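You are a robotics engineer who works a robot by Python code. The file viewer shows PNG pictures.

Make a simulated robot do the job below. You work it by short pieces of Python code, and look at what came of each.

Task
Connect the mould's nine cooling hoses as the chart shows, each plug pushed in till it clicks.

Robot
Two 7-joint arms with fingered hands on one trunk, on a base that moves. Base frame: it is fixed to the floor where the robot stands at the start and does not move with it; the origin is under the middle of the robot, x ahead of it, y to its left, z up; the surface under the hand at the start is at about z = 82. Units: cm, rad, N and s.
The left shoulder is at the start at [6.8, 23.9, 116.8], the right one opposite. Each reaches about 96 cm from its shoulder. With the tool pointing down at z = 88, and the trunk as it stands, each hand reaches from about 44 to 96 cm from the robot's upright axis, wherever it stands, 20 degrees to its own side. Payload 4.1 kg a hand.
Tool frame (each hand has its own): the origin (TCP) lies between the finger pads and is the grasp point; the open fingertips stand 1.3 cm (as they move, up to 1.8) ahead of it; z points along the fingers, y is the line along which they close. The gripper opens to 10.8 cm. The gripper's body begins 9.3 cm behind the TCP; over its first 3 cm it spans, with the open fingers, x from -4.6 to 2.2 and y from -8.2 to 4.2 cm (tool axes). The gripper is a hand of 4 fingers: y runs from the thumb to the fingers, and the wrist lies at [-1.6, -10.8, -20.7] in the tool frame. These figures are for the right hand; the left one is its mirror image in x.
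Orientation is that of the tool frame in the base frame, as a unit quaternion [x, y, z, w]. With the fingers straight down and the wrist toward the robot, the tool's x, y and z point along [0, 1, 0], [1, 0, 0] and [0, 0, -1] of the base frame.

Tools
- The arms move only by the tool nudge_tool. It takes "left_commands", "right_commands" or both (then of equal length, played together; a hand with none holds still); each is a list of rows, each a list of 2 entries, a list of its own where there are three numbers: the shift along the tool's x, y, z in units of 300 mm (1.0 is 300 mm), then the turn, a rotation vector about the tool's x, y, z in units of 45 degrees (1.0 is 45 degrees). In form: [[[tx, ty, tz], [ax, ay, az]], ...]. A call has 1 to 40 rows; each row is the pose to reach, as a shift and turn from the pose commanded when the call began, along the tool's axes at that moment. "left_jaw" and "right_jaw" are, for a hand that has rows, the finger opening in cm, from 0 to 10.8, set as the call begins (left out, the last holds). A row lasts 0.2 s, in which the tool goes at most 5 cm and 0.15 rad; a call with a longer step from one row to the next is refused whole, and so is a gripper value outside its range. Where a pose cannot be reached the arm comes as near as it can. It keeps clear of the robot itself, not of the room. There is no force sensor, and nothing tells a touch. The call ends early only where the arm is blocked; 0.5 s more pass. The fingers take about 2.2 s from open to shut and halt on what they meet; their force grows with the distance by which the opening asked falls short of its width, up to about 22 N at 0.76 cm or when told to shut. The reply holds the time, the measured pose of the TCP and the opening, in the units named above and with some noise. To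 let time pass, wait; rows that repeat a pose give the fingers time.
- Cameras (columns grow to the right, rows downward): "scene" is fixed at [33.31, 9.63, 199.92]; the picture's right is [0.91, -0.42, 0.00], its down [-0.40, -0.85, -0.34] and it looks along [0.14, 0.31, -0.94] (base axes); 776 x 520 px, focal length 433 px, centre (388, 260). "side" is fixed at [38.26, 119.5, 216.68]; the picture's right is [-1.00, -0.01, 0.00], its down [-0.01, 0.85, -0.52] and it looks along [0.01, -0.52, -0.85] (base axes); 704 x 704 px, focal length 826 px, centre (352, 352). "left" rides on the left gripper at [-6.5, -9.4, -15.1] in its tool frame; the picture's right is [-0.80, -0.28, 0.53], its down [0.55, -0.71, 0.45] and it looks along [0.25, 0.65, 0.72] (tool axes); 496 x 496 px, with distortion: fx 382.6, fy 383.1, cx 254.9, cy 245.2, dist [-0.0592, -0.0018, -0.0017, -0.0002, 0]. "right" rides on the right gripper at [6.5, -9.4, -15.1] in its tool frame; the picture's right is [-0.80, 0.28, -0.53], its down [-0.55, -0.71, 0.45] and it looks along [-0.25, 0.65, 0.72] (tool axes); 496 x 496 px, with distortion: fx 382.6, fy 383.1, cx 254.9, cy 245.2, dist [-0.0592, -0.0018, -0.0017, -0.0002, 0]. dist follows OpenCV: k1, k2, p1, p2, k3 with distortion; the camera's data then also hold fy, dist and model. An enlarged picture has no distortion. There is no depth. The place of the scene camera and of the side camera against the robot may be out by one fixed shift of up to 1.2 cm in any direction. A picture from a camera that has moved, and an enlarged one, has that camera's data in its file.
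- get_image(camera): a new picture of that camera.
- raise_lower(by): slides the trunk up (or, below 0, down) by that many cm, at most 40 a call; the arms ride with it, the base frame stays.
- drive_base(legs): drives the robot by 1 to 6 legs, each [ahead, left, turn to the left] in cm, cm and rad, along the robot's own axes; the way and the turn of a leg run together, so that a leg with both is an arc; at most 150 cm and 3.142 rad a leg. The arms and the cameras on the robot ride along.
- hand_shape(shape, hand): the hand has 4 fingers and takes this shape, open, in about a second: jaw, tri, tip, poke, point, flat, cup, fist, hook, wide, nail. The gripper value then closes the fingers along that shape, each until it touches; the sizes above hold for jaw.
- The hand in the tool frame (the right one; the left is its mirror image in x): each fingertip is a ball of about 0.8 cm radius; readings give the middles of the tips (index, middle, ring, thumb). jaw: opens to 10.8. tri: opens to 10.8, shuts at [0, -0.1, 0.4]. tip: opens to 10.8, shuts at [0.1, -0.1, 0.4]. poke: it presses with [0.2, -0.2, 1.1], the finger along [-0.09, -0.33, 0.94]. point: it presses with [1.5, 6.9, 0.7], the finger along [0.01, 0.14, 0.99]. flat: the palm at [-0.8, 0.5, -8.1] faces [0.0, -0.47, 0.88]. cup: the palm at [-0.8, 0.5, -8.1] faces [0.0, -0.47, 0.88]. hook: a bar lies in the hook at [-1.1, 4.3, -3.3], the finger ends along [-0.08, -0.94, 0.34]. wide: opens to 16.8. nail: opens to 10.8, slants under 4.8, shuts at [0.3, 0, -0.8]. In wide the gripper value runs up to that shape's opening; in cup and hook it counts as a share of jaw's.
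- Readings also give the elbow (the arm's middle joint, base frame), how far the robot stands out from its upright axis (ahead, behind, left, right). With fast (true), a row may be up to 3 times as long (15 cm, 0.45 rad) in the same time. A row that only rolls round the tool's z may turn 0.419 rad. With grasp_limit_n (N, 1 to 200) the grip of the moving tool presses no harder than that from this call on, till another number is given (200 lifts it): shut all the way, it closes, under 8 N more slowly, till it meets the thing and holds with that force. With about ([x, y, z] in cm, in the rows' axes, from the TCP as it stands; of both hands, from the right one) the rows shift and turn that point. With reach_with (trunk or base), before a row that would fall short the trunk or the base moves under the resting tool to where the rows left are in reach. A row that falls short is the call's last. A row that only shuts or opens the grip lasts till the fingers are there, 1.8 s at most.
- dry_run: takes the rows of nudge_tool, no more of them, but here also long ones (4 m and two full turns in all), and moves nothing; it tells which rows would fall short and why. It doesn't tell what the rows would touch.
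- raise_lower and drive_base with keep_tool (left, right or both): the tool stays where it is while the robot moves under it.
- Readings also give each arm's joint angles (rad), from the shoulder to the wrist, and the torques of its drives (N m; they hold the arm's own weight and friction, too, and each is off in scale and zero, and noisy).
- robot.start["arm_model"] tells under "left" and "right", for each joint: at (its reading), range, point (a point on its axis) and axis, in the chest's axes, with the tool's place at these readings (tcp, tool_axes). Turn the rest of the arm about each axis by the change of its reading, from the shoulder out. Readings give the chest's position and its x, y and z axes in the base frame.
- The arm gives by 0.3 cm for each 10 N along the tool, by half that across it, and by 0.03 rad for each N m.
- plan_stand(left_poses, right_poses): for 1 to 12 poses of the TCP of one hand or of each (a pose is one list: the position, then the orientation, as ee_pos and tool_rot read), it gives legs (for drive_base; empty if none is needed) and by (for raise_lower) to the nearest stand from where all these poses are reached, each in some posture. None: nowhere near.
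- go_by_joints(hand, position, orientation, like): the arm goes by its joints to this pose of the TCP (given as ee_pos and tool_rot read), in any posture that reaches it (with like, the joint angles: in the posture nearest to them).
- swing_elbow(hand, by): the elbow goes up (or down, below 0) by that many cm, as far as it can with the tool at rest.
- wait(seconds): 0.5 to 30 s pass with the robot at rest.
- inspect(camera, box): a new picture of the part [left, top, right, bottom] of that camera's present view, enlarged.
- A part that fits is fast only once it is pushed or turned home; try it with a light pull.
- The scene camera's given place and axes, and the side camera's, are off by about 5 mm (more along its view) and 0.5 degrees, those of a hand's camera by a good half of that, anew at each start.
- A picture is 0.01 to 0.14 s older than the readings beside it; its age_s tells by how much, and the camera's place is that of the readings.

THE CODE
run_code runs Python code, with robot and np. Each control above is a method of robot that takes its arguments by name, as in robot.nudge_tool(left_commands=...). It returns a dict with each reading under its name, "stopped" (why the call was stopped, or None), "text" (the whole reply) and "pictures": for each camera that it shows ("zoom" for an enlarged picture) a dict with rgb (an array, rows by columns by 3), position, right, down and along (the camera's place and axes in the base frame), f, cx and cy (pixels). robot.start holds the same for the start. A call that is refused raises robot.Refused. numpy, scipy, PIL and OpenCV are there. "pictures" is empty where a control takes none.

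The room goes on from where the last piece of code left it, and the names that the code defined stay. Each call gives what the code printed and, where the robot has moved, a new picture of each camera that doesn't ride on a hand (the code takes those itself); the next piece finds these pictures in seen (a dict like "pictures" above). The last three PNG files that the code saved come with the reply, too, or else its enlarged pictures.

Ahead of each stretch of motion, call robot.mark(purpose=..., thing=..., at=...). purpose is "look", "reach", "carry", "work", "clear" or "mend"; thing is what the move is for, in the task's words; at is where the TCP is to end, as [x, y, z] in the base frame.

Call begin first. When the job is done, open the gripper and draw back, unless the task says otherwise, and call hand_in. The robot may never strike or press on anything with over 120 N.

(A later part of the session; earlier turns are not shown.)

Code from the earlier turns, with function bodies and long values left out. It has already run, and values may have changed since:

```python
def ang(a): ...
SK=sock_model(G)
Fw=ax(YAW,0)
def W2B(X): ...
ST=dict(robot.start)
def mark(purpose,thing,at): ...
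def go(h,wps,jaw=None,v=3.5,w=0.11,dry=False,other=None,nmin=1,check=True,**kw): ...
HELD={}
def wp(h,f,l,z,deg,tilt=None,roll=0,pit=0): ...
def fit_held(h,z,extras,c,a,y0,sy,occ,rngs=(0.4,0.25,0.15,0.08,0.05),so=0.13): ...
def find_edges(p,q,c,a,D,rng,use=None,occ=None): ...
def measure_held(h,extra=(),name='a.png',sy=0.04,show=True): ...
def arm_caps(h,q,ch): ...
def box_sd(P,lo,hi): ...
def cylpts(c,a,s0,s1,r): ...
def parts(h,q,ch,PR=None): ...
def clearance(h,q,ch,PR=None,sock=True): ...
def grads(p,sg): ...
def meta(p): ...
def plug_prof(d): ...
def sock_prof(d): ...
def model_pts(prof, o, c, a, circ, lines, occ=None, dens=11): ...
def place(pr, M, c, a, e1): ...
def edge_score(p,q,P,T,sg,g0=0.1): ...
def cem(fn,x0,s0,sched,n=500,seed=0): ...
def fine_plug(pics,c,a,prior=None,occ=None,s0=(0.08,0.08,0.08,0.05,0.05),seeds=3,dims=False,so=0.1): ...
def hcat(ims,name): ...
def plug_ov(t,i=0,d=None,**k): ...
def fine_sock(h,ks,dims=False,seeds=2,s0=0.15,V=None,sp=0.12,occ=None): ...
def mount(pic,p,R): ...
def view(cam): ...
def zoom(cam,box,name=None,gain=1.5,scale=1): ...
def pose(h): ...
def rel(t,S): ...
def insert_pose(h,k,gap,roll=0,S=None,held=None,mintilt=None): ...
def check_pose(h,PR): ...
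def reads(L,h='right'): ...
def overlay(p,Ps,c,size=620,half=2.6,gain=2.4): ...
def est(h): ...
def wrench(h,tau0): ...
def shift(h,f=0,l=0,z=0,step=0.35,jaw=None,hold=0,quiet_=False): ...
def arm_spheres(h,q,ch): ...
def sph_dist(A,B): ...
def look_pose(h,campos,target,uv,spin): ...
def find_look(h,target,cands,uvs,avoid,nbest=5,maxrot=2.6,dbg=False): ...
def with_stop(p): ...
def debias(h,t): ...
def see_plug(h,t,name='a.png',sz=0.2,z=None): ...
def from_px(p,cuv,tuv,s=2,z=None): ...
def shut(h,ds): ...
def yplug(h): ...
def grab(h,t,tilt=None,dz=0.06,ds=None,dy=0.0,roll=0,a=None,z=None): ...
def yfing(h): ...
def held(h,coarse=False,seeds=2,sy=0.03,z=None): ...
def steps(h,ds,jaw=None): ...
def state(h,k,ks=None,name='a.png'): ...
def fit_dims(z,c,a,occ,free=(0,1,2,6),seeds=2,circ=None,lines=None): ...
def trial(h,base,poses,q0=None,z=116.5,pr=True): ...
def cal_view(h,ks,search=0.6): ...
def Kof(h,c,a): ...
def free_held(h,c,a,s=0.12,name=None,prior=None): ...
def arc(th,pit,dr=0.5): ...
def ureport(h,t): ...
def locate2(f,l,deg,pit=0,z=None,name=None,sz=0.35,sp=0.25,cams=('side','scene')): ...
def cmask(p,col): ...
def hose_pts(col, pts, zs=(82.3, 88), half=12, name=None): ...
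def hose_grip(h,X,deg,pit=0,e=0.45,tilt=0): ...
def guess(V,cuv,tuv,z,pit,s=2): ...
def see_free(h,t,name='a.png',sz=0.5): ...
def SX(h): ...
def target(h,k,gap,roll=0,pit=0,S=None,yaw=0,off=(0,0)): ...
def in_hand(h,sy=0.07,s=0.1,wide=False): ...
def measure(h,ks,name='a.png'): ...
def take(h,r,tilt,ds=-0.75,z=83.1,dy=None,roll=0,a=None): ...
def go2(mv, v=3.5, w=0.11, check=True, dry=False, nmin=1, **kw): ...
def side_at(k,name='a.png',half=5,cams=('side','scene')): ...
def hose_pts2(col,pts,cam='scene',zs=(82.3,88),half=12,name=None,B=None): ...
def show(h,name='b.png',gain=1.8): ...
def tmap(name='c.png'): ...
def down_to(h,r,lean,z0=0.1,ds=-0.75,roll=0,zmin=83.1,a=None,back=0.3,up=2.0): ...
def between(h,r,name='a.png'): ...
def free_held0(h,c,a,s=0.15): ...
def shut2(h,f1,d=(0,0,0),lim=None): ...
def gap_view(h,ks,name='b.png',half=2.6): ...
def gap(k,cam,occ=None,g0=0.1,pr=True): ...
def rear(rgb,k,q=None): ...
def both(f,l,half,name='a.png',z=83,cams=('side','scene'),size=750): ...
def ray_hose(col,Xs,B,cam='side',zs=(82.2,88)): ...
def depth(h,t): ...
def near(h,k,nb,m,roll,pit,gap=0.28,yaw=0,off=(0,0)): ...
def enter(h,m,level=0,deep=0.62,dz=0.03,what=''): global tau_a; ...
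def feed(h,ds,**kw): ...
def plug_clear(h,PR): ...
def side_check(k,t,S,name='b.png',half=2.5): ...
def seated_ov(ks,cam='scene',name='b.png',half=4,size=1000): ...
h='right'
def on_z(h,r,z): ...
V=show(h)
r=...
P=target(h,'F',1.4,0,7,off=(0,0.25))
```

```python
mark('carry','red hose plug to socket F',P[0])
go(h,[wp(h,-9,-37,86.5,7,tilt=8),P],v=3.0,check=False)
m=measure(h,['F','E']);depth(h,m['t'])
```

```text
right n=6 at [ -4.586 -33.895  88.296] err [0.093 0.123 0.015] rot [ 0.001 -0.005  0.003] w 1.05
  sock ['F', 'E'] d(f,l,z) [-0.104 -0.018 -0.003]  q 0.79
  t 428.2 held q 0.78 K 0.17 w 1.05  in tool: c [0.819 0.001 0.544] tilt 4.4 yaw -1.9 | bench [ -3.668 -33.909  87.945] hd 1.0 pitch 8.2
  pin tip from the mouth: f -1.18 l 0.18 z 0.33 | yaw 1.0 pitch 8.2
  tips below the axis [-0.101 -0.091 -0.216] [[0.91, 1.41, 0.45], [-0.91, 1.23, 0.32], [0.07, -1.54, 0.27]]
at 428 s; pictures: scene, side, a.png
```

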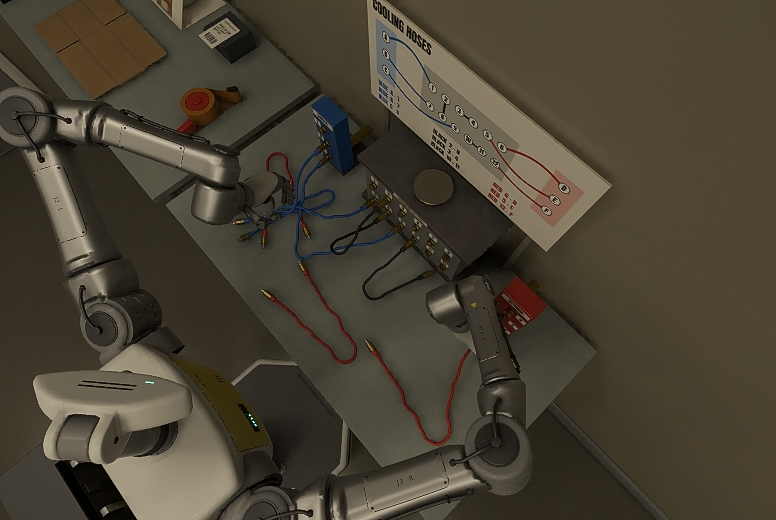

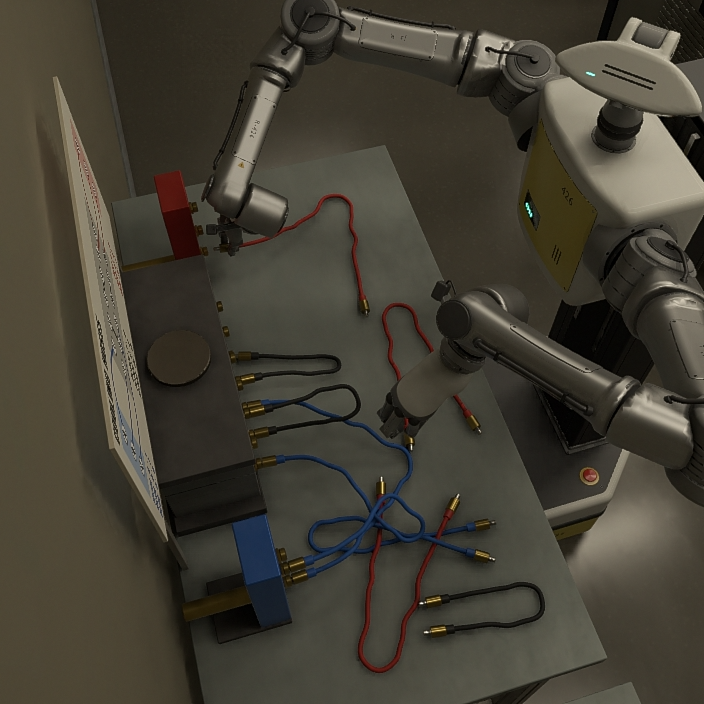

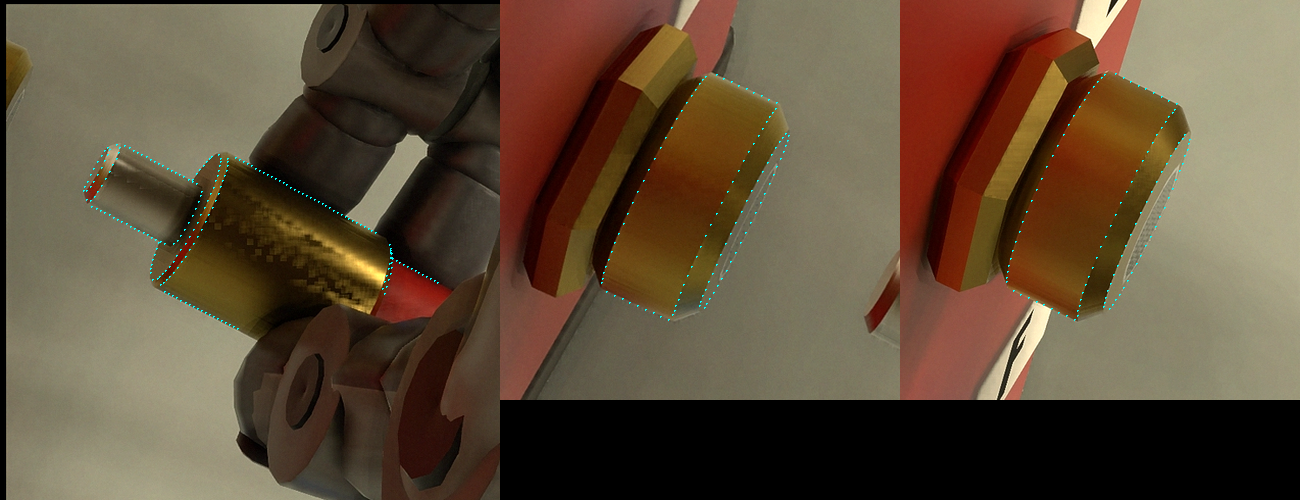

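```python
m=near(h,'F','E',m,0,5.5)
```

```text
right n=1 at [ -3.821 -33.997  87.979] err [-0.142  0.026 -0.147] rot [ 0.005  0.002 -0.005] w 1.05
  sock ['F', 'E'] d(f,l,z) [-0.266  0.089 -0.074]  q 0.79
  t 428.9 held q 0.79 K 0.19 w 1.05  in tool: c [0.807 0.021 0.58 ] tilt 4.2 yaw -1.8 | bench [ -2.929 -34.048  87.545] hd -0.4 pitch 5.7
  pin tip from the mouth: f -0.27 l -0.12 z -0.11 | yaw -0.4 pitch 5.7
  tips below the axis [-0.138 -0.136 -0.257] [[0.91, 1.41, 0.45], [-0.91, 1.23, 0.32], [0.07, -1.54, 0.27]]
at 429 s; pictures: scene, side, a.png
```

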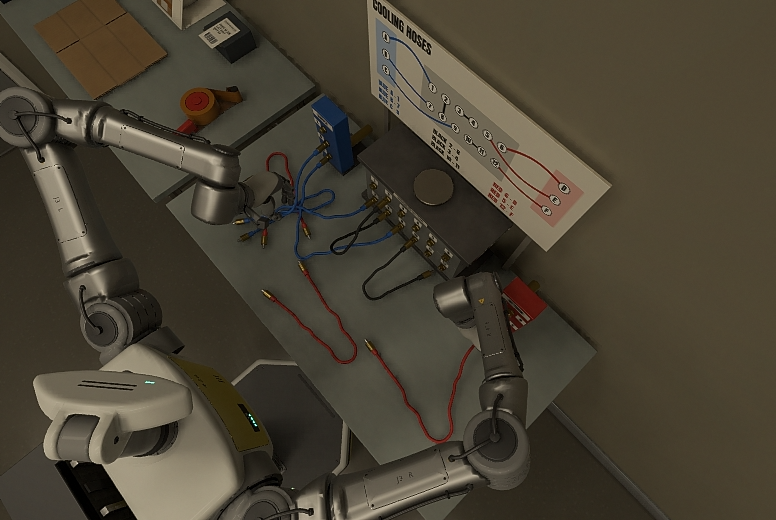

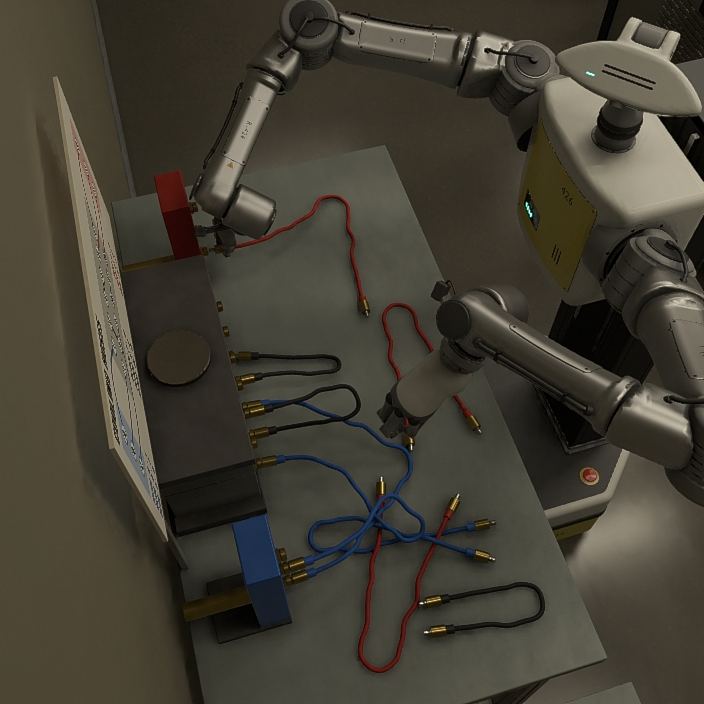

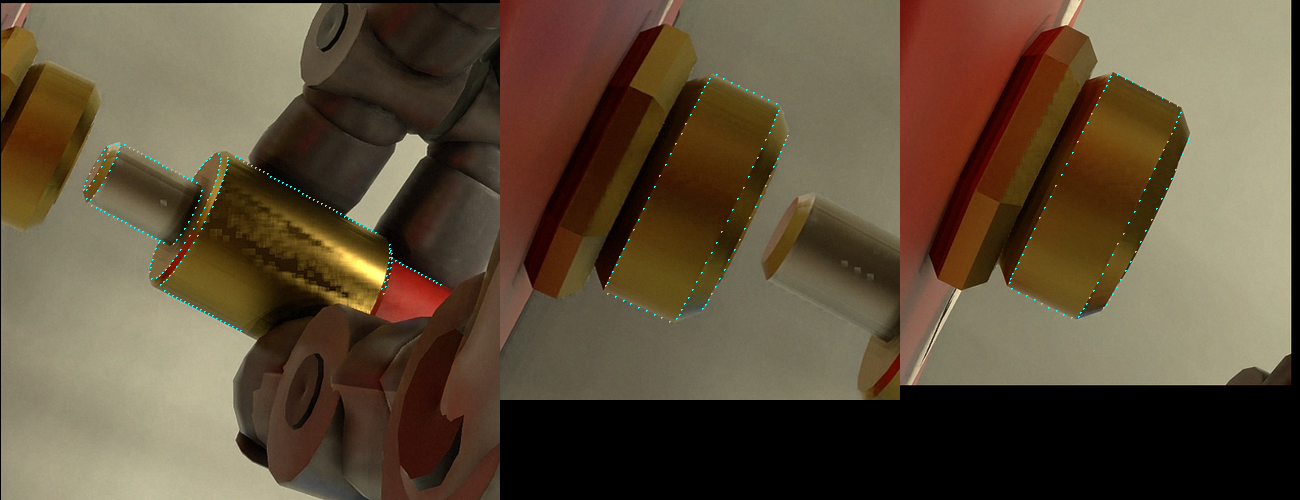

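```python
m2=measure(h,['F','E'],name='b.png');print(m['tip'],m2['tip'])
side_at('F',name='a.png',half=3.5,cams=('side',))
```

```text
  sock ['F', 'E'] d(f,l,z) [-0.265  0.092 -0.066]  q 0.79
  t 428.9 held q 0.77 K 0.20 w 1.05  in tool: c [0.808 0.036 0.6  ] tilt 3.9 yaw -2.1 | bench [ -2.924 -34.062  87.526] hd -0.1 pitch 6.0
  pin tip from the mouth: f -0.27 l -0.12 z -0.12 | yaw -0.1 pitch 6.0
[-0.268 -0.12  -0.107] [-0.266 -0.124 -0.123]
at 429 s; pictures: b.png, a.png
```

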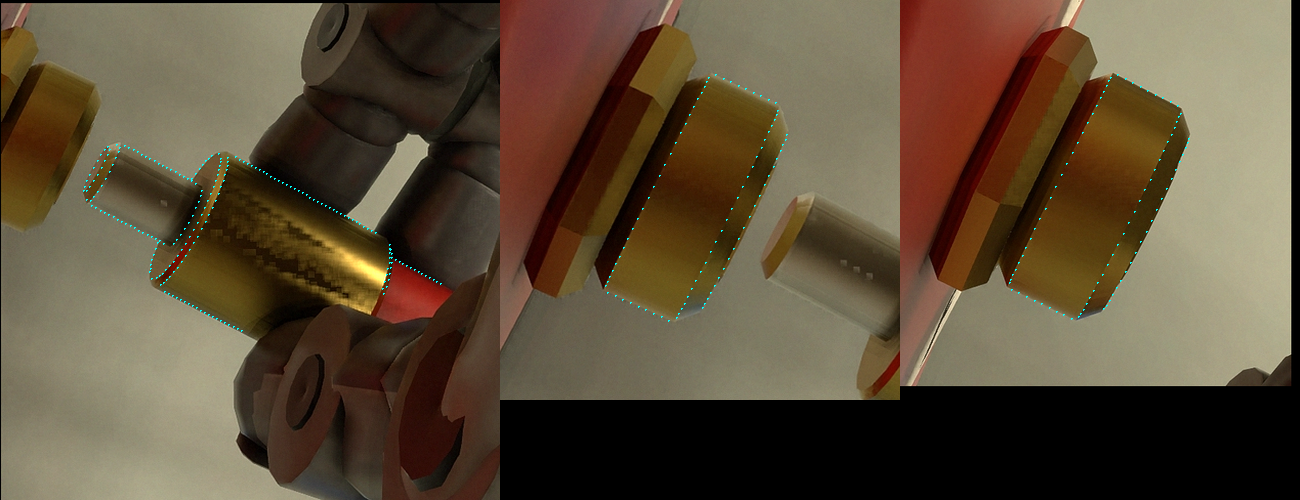

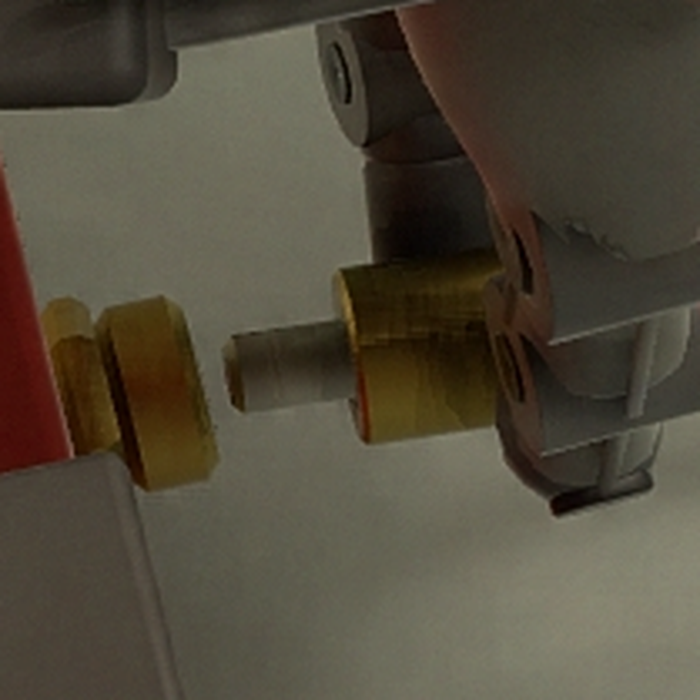

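```python
enter(h,m,level=1.5,what='red hose plug into socket F')
t=in_hand(h);depth(h,t);rel(t,m['S']);hcat([t['ov']],'b.png');side_at('F',name='a.png',half=3.5,cams=('side',))
```

```text
feed: asked [0.895 0.12  0.223] went [0.656 0.099 0.342] force change [5.4 1.3 0.7] total [5.4 1.3 0.7] w 1.04
  t 430.0 held q 0.69 K 0.27 w 1.04  in tool: c [ 0.779 -0.004  0.622] tilt 5.8 yaw -1.2 | bench [ -2.267 -33.969  87.872] hd -0.8 pitch 2.4
  tips below the axis [-0.317 -0.171 -0.28 ] [[1.02, 1.2, 0.33], [-0.91, 1.09, 0.28], [0.07, -1.54, 0.27]]
  pin tip from the mouth: f 0.40 l -0.06 z 0.08 | yaw -0.8 pitch 2.4
at 430 s; pictures: scene, side, b.png, a.png
```

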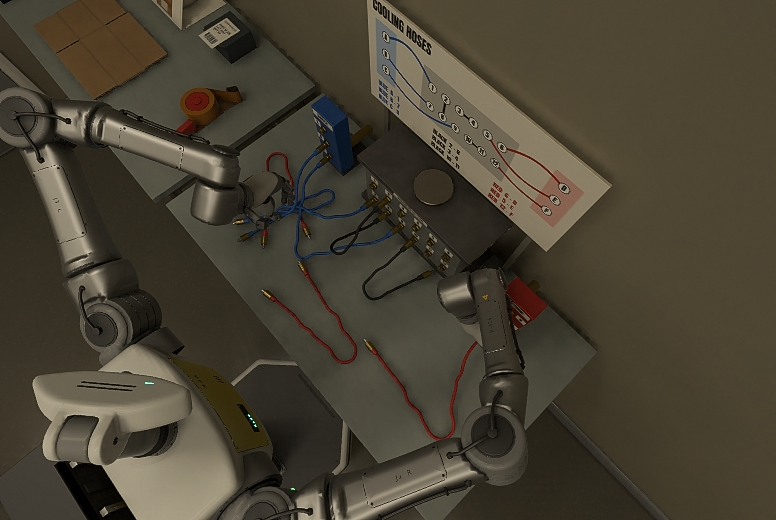

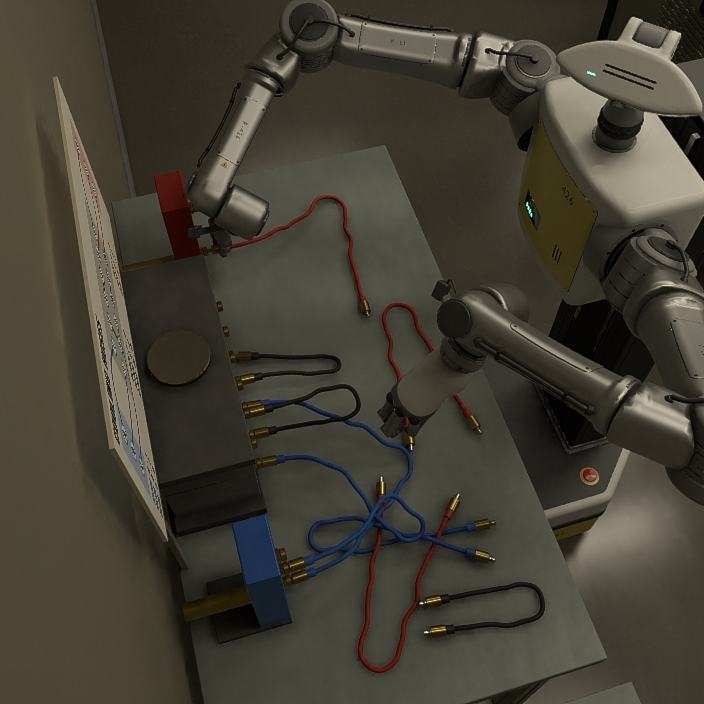

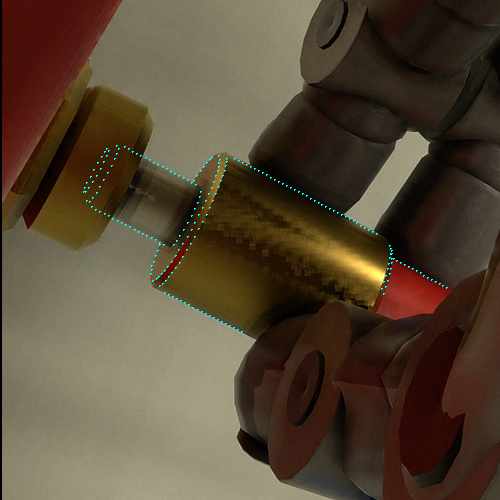

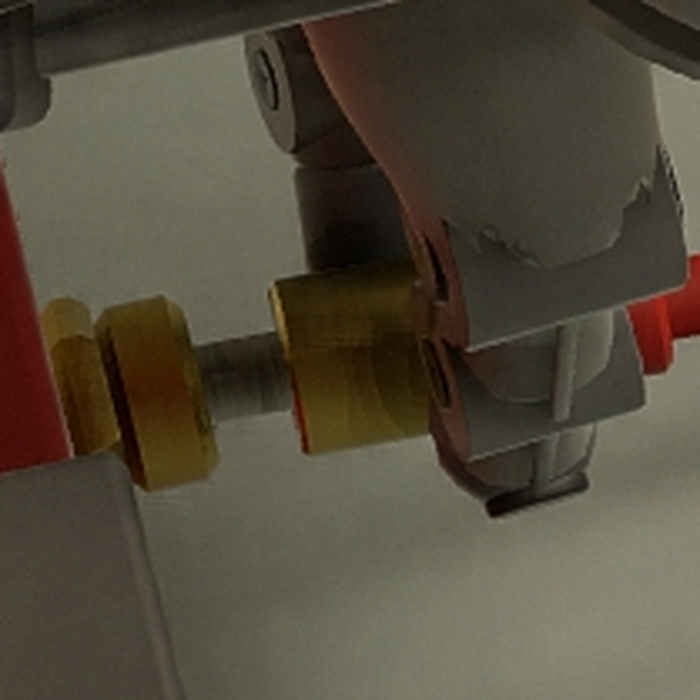

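```python
feed(h,[(0.4,0,-0.1,.2),(0.8,0,-0.15,0.5),(1.15,0,-0.18,0.6),(1.42,0,-0.18,0.6)])
t=in_hand(h);depth(h,t);rel(t,m['S']);hcat([t['ov']],'b.png');side_at('F',name='a.png',half=3.5,cams=('side',))
```

```text
feed: asked [ 1.424  0.    -0.146] went [0.928 0.008 0.084] force change [18.9  1.5 -6.9] total [24.4  2.7 -6.1] w 1.05
  t 431.3 held q 0.59 K 0.25 w 1.05  in tool: c [ 0.356 -0.066  0.679] tilt 2.5 yaw -2.6 | bench [ -1.602 -33.98   87.793] hd 0.5 pitch 4.8
  tips below the axis [-0.284 -0.374 -0.396] [[0.93, 1.11, 0.42], [-0.91, 1.04, 0.25], [0.07, -1.54, 0.27]]
  pin tip from the mouth: f 1.06 l -0.01 z 0.10 | yaw 0.5 pitch 4.8
at 431 s; pictures: scene, side, b.png, a.png
```

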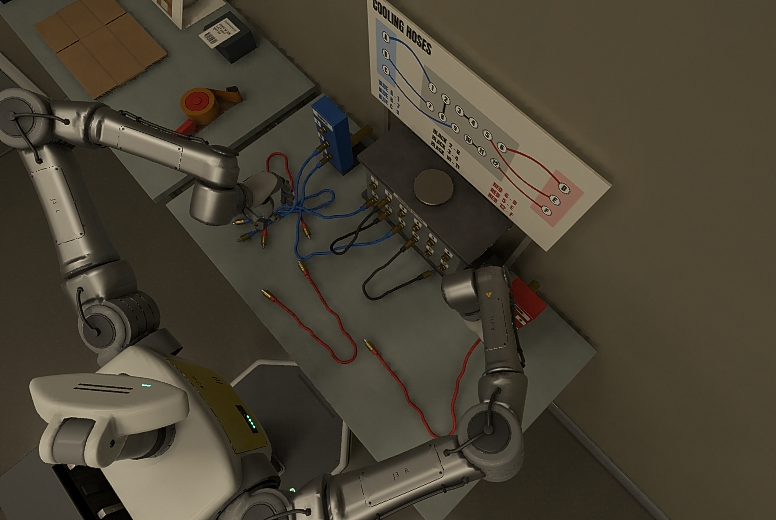

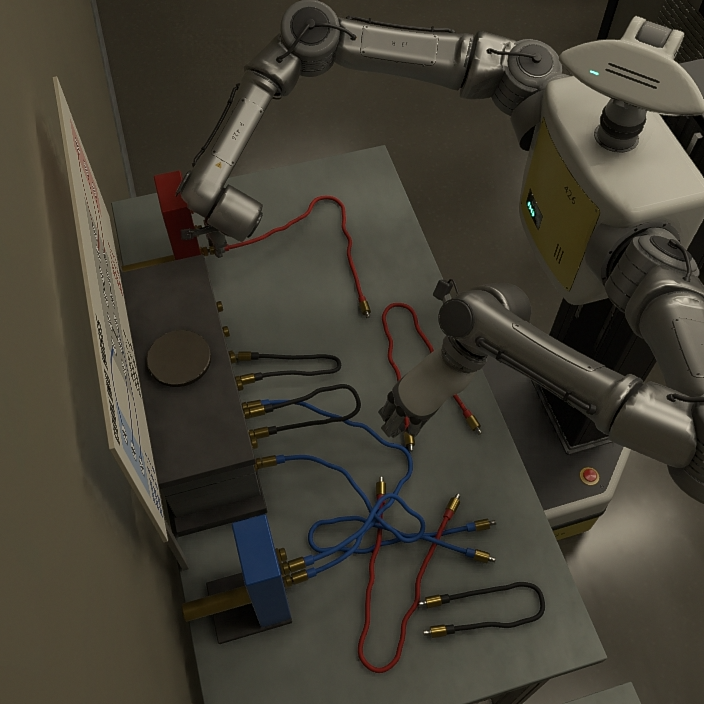

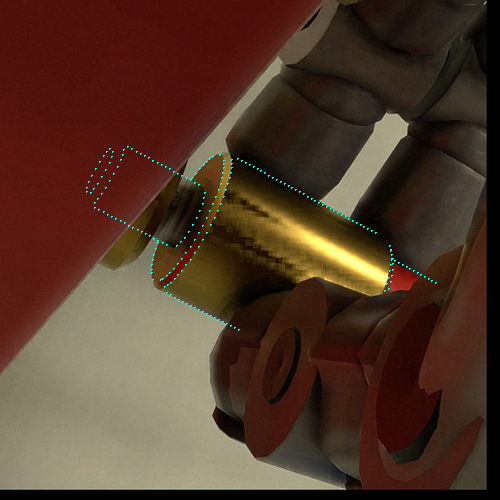

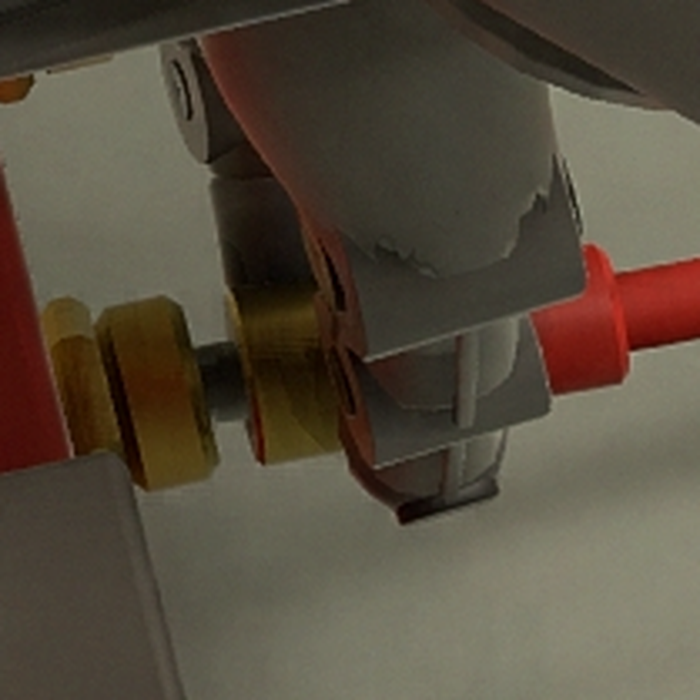

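```python
g=gap('F','side')[0]
mark('mend','regrip the red hose plug in socket F',pose(h)[0]-Fw*0.6)
feed(h,[(-0.7,0,0.15)])
feed(h,[(-0.1,0,0),(-0.35,0,-0.1),(-0.62,0,-0.22)],**{h+'_jaw':2.6})
r=dict(c=SK['F']-Fw*(1.2+0.35),a=Fw.copy())
f1=between(h,r,name='b.png');side_at('F',name='a.png',half=3.5,cams=('side',))
```

```text
t 431 F by side: gap 0.343 yaw -1.1 pitch 2.0 (q 0.68 0.52)
  feed: asked [-0.7   0.    0.15] went [-0.033 -0.061  0.17 ] force change [-15.9  -0.9   5.5] total [ 8.5  2.  -0.7] w 1.05
  feed: asked [-0.62  0.   -0.22] went [-0.511  0.094 -0.297] force change [-8.6 -2.2 -0.3] total [-0.2 -0.1 -1.1] w 2.58
  free q 0.76 w 2.58  in tool: c [0.864 0.106 0.567] tilt 4.6 yaw -2.5 | bench [ -1.856 -34.13   87.792] hd 0.3 pitch 3.2
  axis at the thumb (y,z) [0.144 0.498] s -0.87 tips below the axis (index, middle, thumb) [-0.253  0.005 -0.157] tips y [ 2.17  2.03 -2.24]
at 433 s; pictures: scene, side, b.png, a.png
```

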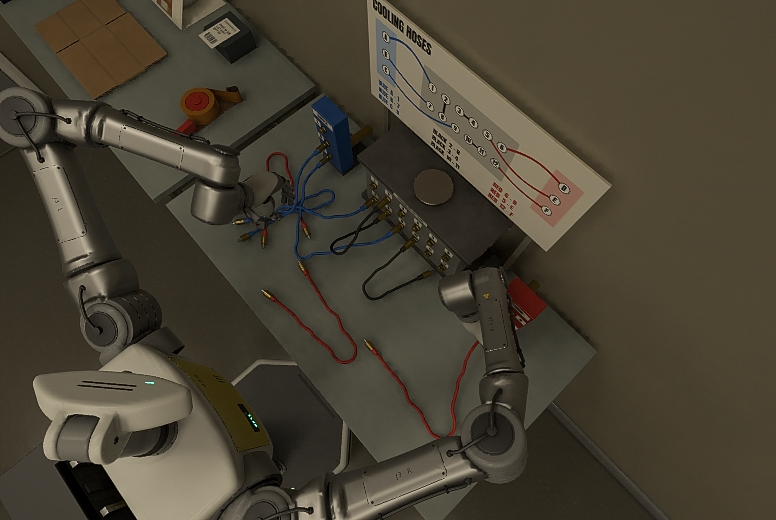

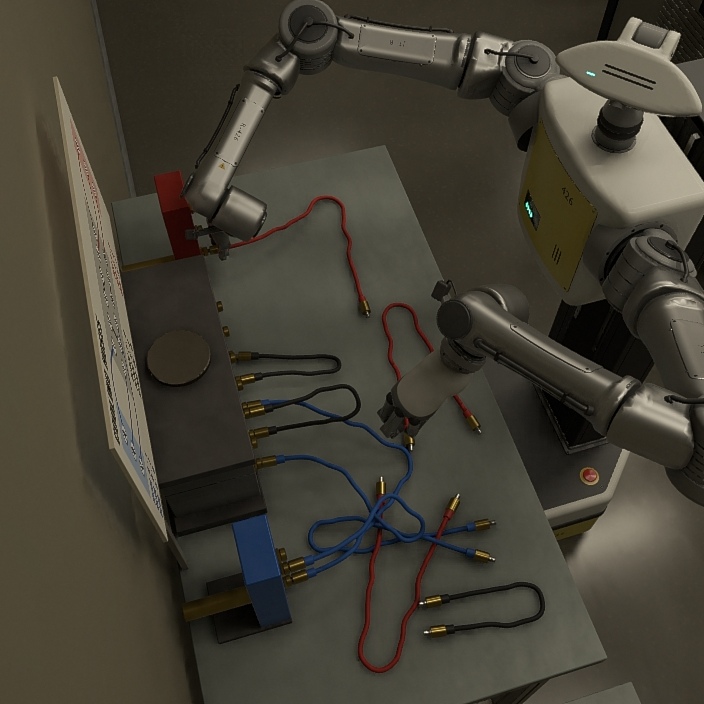

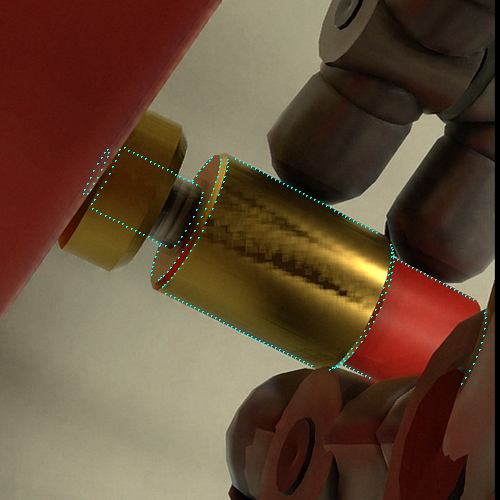

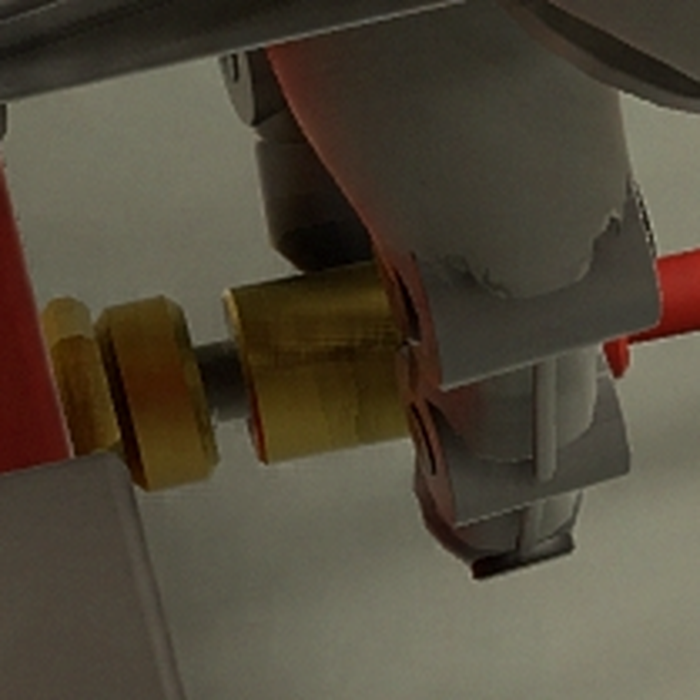

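```python
t=shut2(h,f1,d=(0,0.08,0.3),lim=200)
mark('work','push red hose plug home in socket F',pose(h)[0]+Fw*0.35)
tau_a=np.array(ST[h+'_joint torques'])
feed(h,[(0.35,0,0,0.3),(0.7,0,0,0.6),(0.95,0,0,0.6)])
t=in_hand(h);depth(h,t);hcat([t['ov']],'b.png');side_at('F',name='a.png',half=3.5,cams=('side',))
```

```text
shut: force [ 0.3 -0.3  3.3] [[0.95, 1.31, 0.42], [-1.03, 1.03, 0.31], [-2.63, -0.72, -6.6], [0.12, -1.39, 0.15]]
  t 435.2 held q 0.74 K 0.26 w 1.27  in tool: c [0.958 0.009 0.102] tilt 6.2 yaw -3.4 | bench [ -1.71  -33.963  87.934] hd 1.3 pitch 1.7
  tips below the axis [0.319 0.425 0.14 ]
  feed: asked [0.949 0.    0.035] went [ 0.596 -0.01   0.015] force change [10.9  1.1  1.4] total [10.9  1.1  1.4] w 1.23
  t 436.3 held q 0.62 K 0.30 w 1.23  in tool: c [ 0.574  0.027 -0.256] tilt 8.5 yaw -3.2 | bench [ -1.56  -34.05   88.183] hd 1.4 pitch -1.7
  tips below the axis [0.557 0.793 0.473] [[0.9, 1.18, 0.35], [-1.02, 1.02, 0.3], [0.12, -1.39, 0.15]]
at 436 s; pictures: scene, side, b.png, a.png
```

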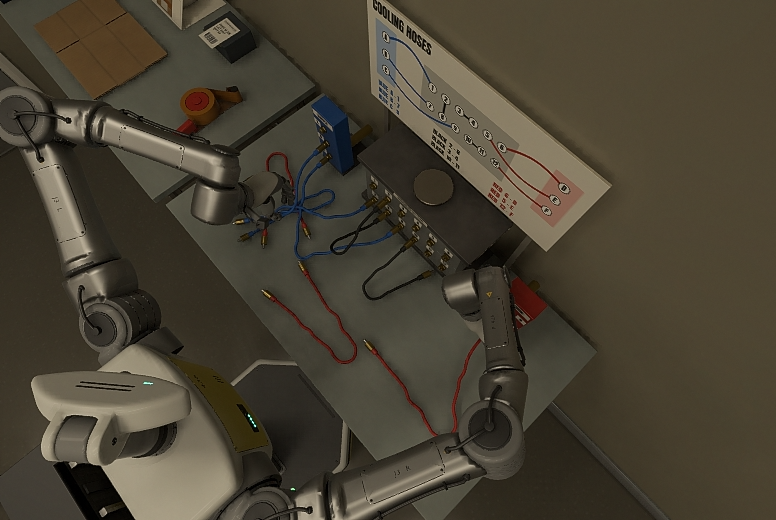

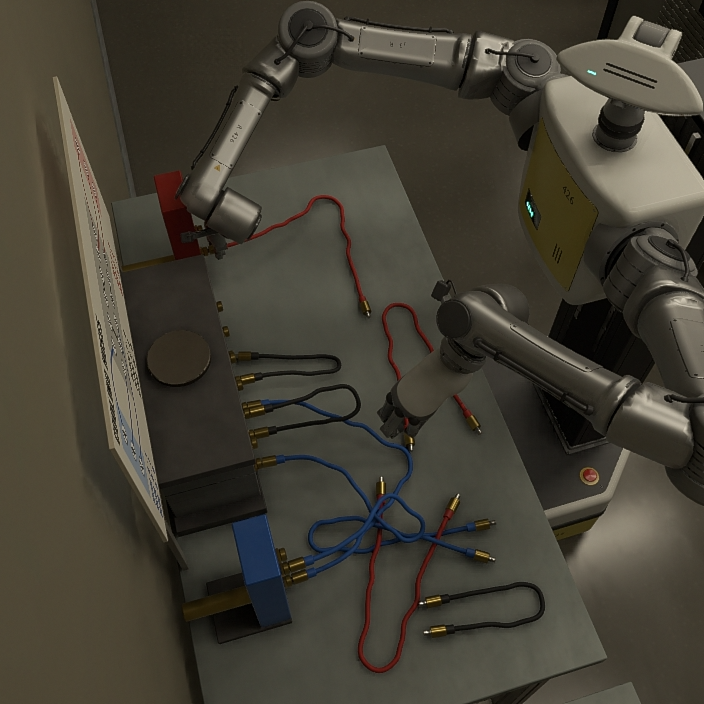

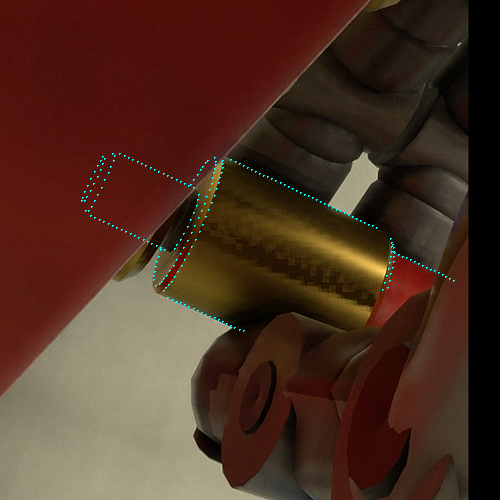

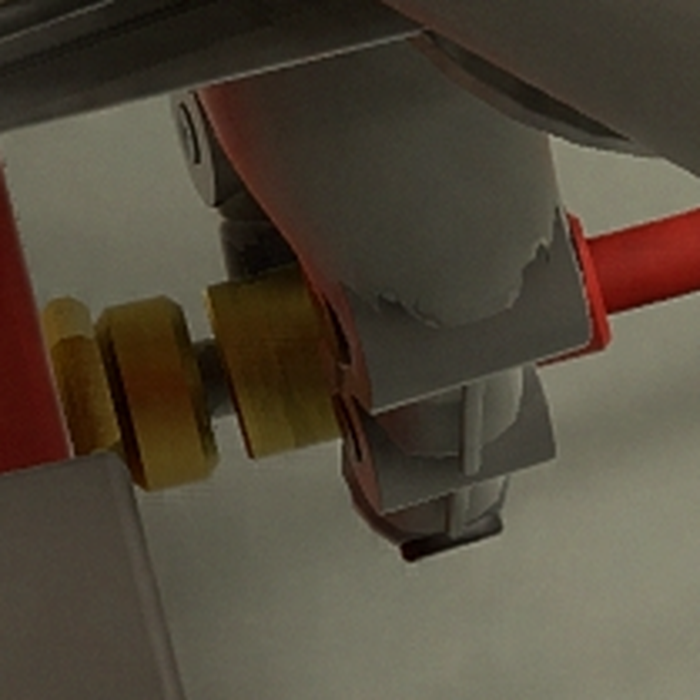

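```python
mark('mend','regrip the red hose plug in socket F behind its shoulder',pose(h)[0]-Fw*1.3)
feed(h,[(-0.4,0,0),(-0.7,0,0.05),(-1.2,0,0.1),(-1.63,0,0.1)],**{h+'_jaw':2.6})
g=gap('F','side')[0]
r=dict(c=SK['F']-Fw*(1.2+g),a=Fw.copy())
f1=between(h,r,name='b.png');side_at('F',name='a.png',half=3.5,cams=('side',))
```

```text
feed: asked [-1.63  0.    0.1 ] went [-1.327 -0.132  0.179] force change [-11.8  -1.3  -4.2] total [-0.9  0.1 -3. ] w 2.66
t 438 F by side: gap 0.217 yaw 0.7 pitch -0.6 (q 0.66 0.70)
  free q 0.78 w 2.66  in tool: c [1.786 0.002 0.395] tilt 6.0 yaw -3.6 | bench [ -1.626 -34.19   87.836] hd 1.7 pitch 1.1
  axis at the thumb (y,z) [0.113 0.206] s -1.8 tips below the axis (index, middle, thumb) [0.09  0.348 0.125] tips y [ 2.05  2.05 -2.2 ]
at 438 s; pictures: scene, side, b.png, a.png
```

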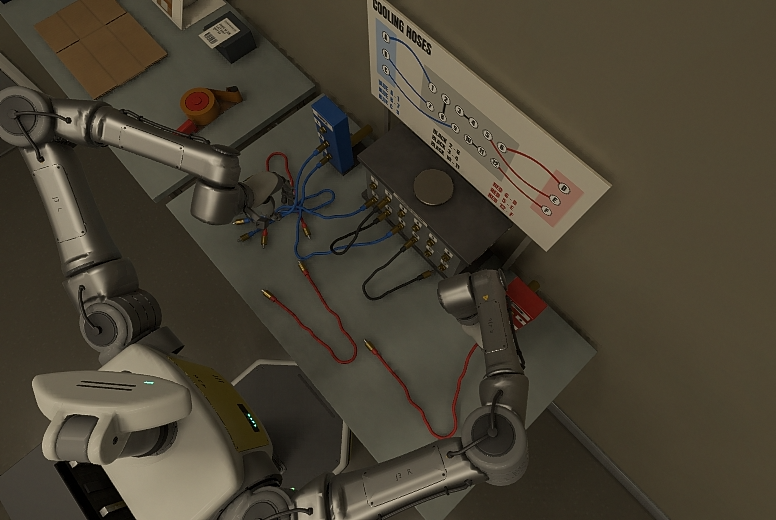

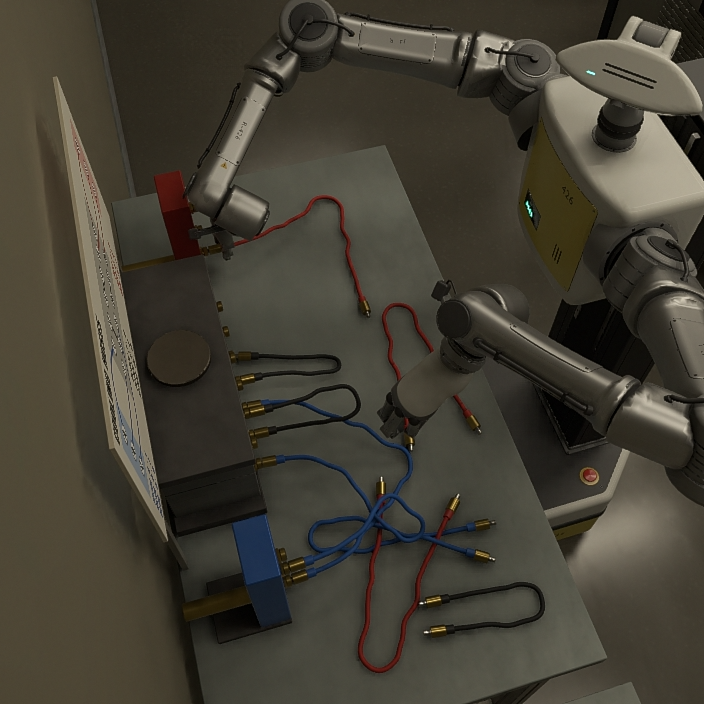

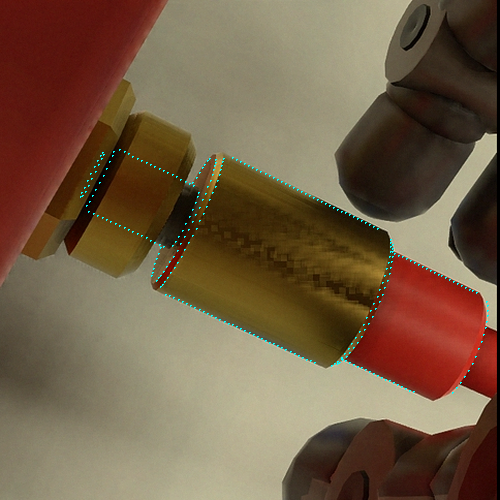

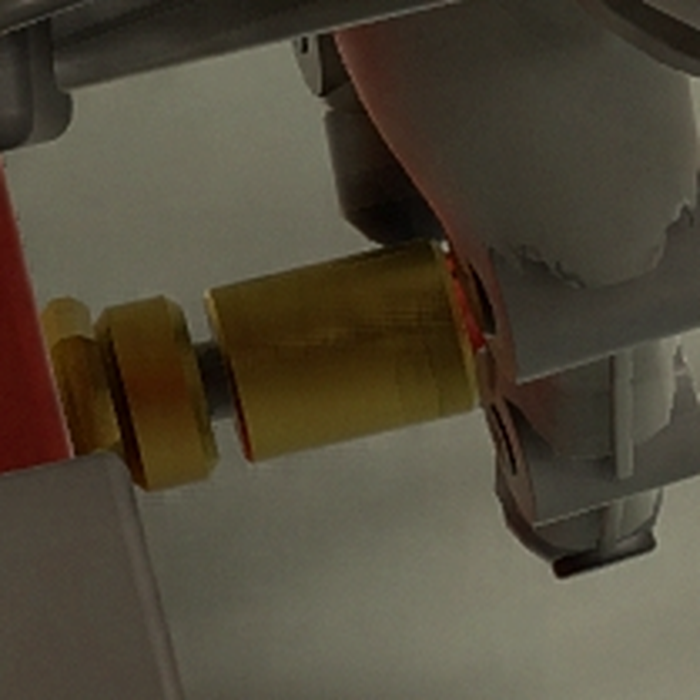

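```python
t=shut2(h,f1,d=(0,0.06,-0.15),lim=200)
mark('work','push red hose plug home in socket F',pose(h)[0]+Fw*0.25)
tau_a=np.array(ST[h+'_joint torques'])
feed(h,[(0.35,0,0,0.3),(0.65,0,0,0.6),(0.9,0,0,0.6)])
t=in_hand(h);depth(h,t);hcat([t['ov']],'b.png');side_at('F',name='a.png',half=3.5,cams=('side',));g=gap('F','side')[0]
```

```text
shut: force [4.  0.6 1.3] [[0.95, 1.29, 0.37], [-0.8, 1.09, 0.41], [-2.73, -0.6, -6.99], [-0.02, -1.23, 0.28]]
  t 440.1 held q 0.72 K 0.27 w 0.78  in tool: c [1.814 0.067 0.608] tilt 9.9 yaw -2.5 | bench [ -1.713 -34.181  87.747] hd 0.5 pitch -3.0
  tips below the axis [-0.086  0.26  -0.006]
  feed: asked [0.906 0.    0.045] went [ 0.289 -0.105  0.027] force change [18.9  2.2 -0.5] total [18.9  2.2 -0.5] w 0.74
  t 441.2 held q 0.66 K 0.25 w 0.74  in tool: c [ 1.839 -0.103  0.462] tilt 6.6 yaw -4.7 | bench [ -1.398 -34.085  87.927] hd 2.3 pitch -0.5
  tips below the axis [0.106 0.24  0.096] [[0.99, 1.19, 0.47], [-0.69, 0.97, 0.41], [0.04, -1.26, 0.35]]
t 441 F by side: gap 0.229 yaw 0.1 pitch 0.4 (q 0.54 0.61)
at 441 s; pictures: scene, side, b.png, a.png
```

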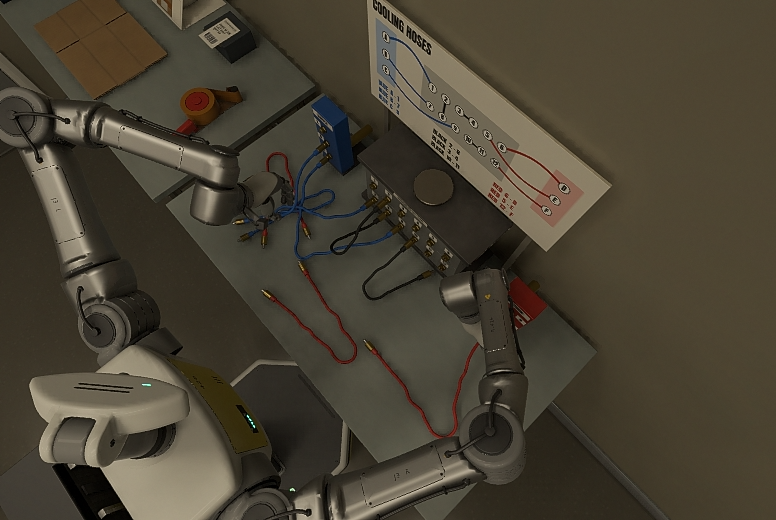

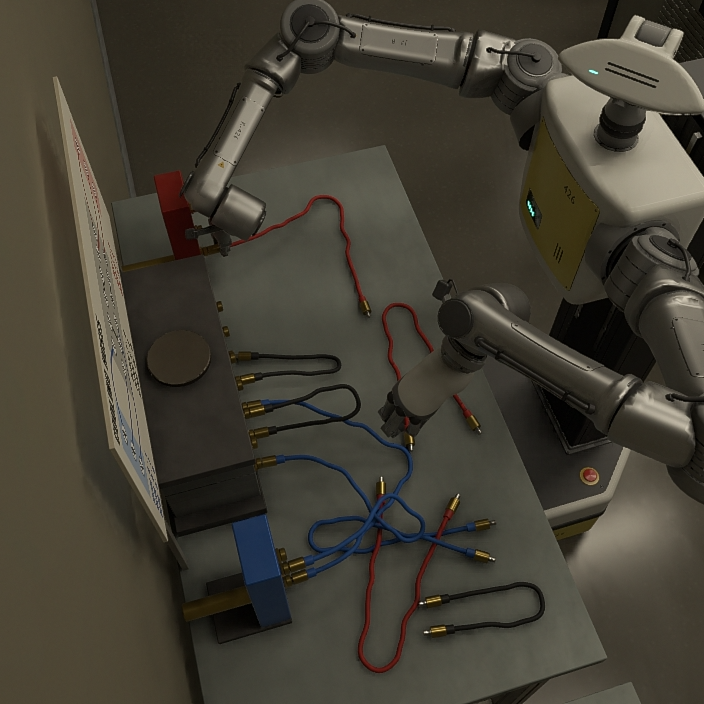

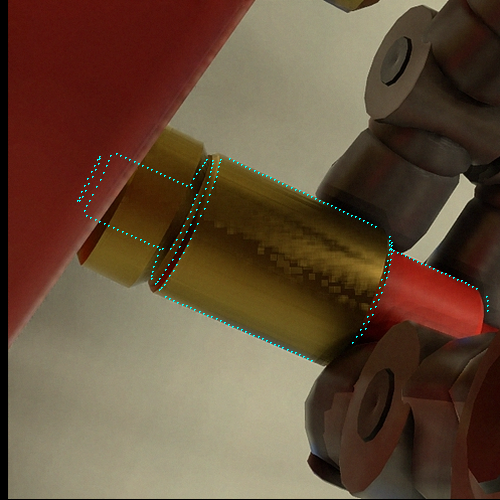

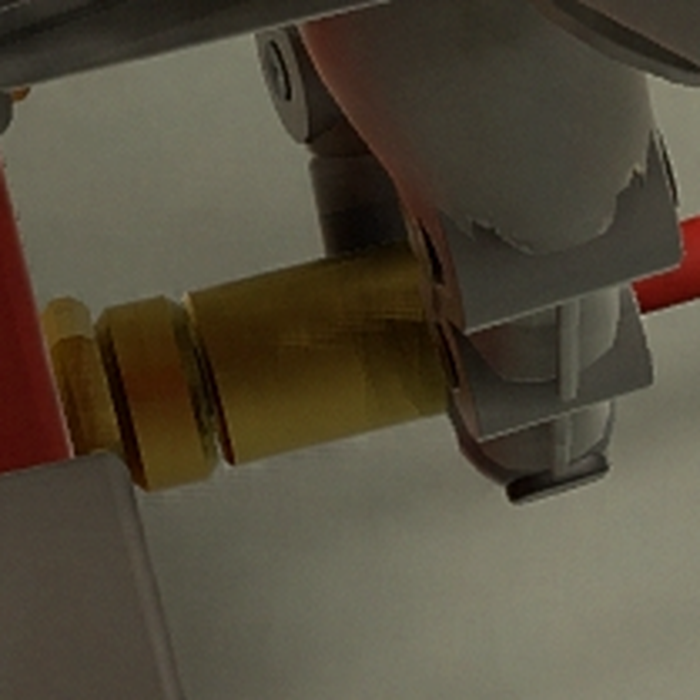

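```python
mark('work','light pull on the red hose plug in socket F',pose(h)[0]-Fw*0.1)
feed(h,[(-0.5,0,0),(-1.0,0,0)])
t=in_hand(h);hcat([t['ov']],'b.png');side_at('F',name='a.png',half=3.5,cams=('side',))
```

```text
feed: asked [-1.  0.  0.] went [-0.176  0.112  0.025] force change [-23.5  -1.4   2.4] total [-4.7  1.1  1.8] w 0.73
  t 442.1 held q 0.69 K 0.25 w 0.73  in tool: c [ 1.889 -0.02   0.613] tilt 9.7 yaw -3.2 | bench [ -1.424 -34.118  87.72 ] hd 0.8 pitch -3.0
at 442 s; pictures: scene, side, b.png, a.png
```

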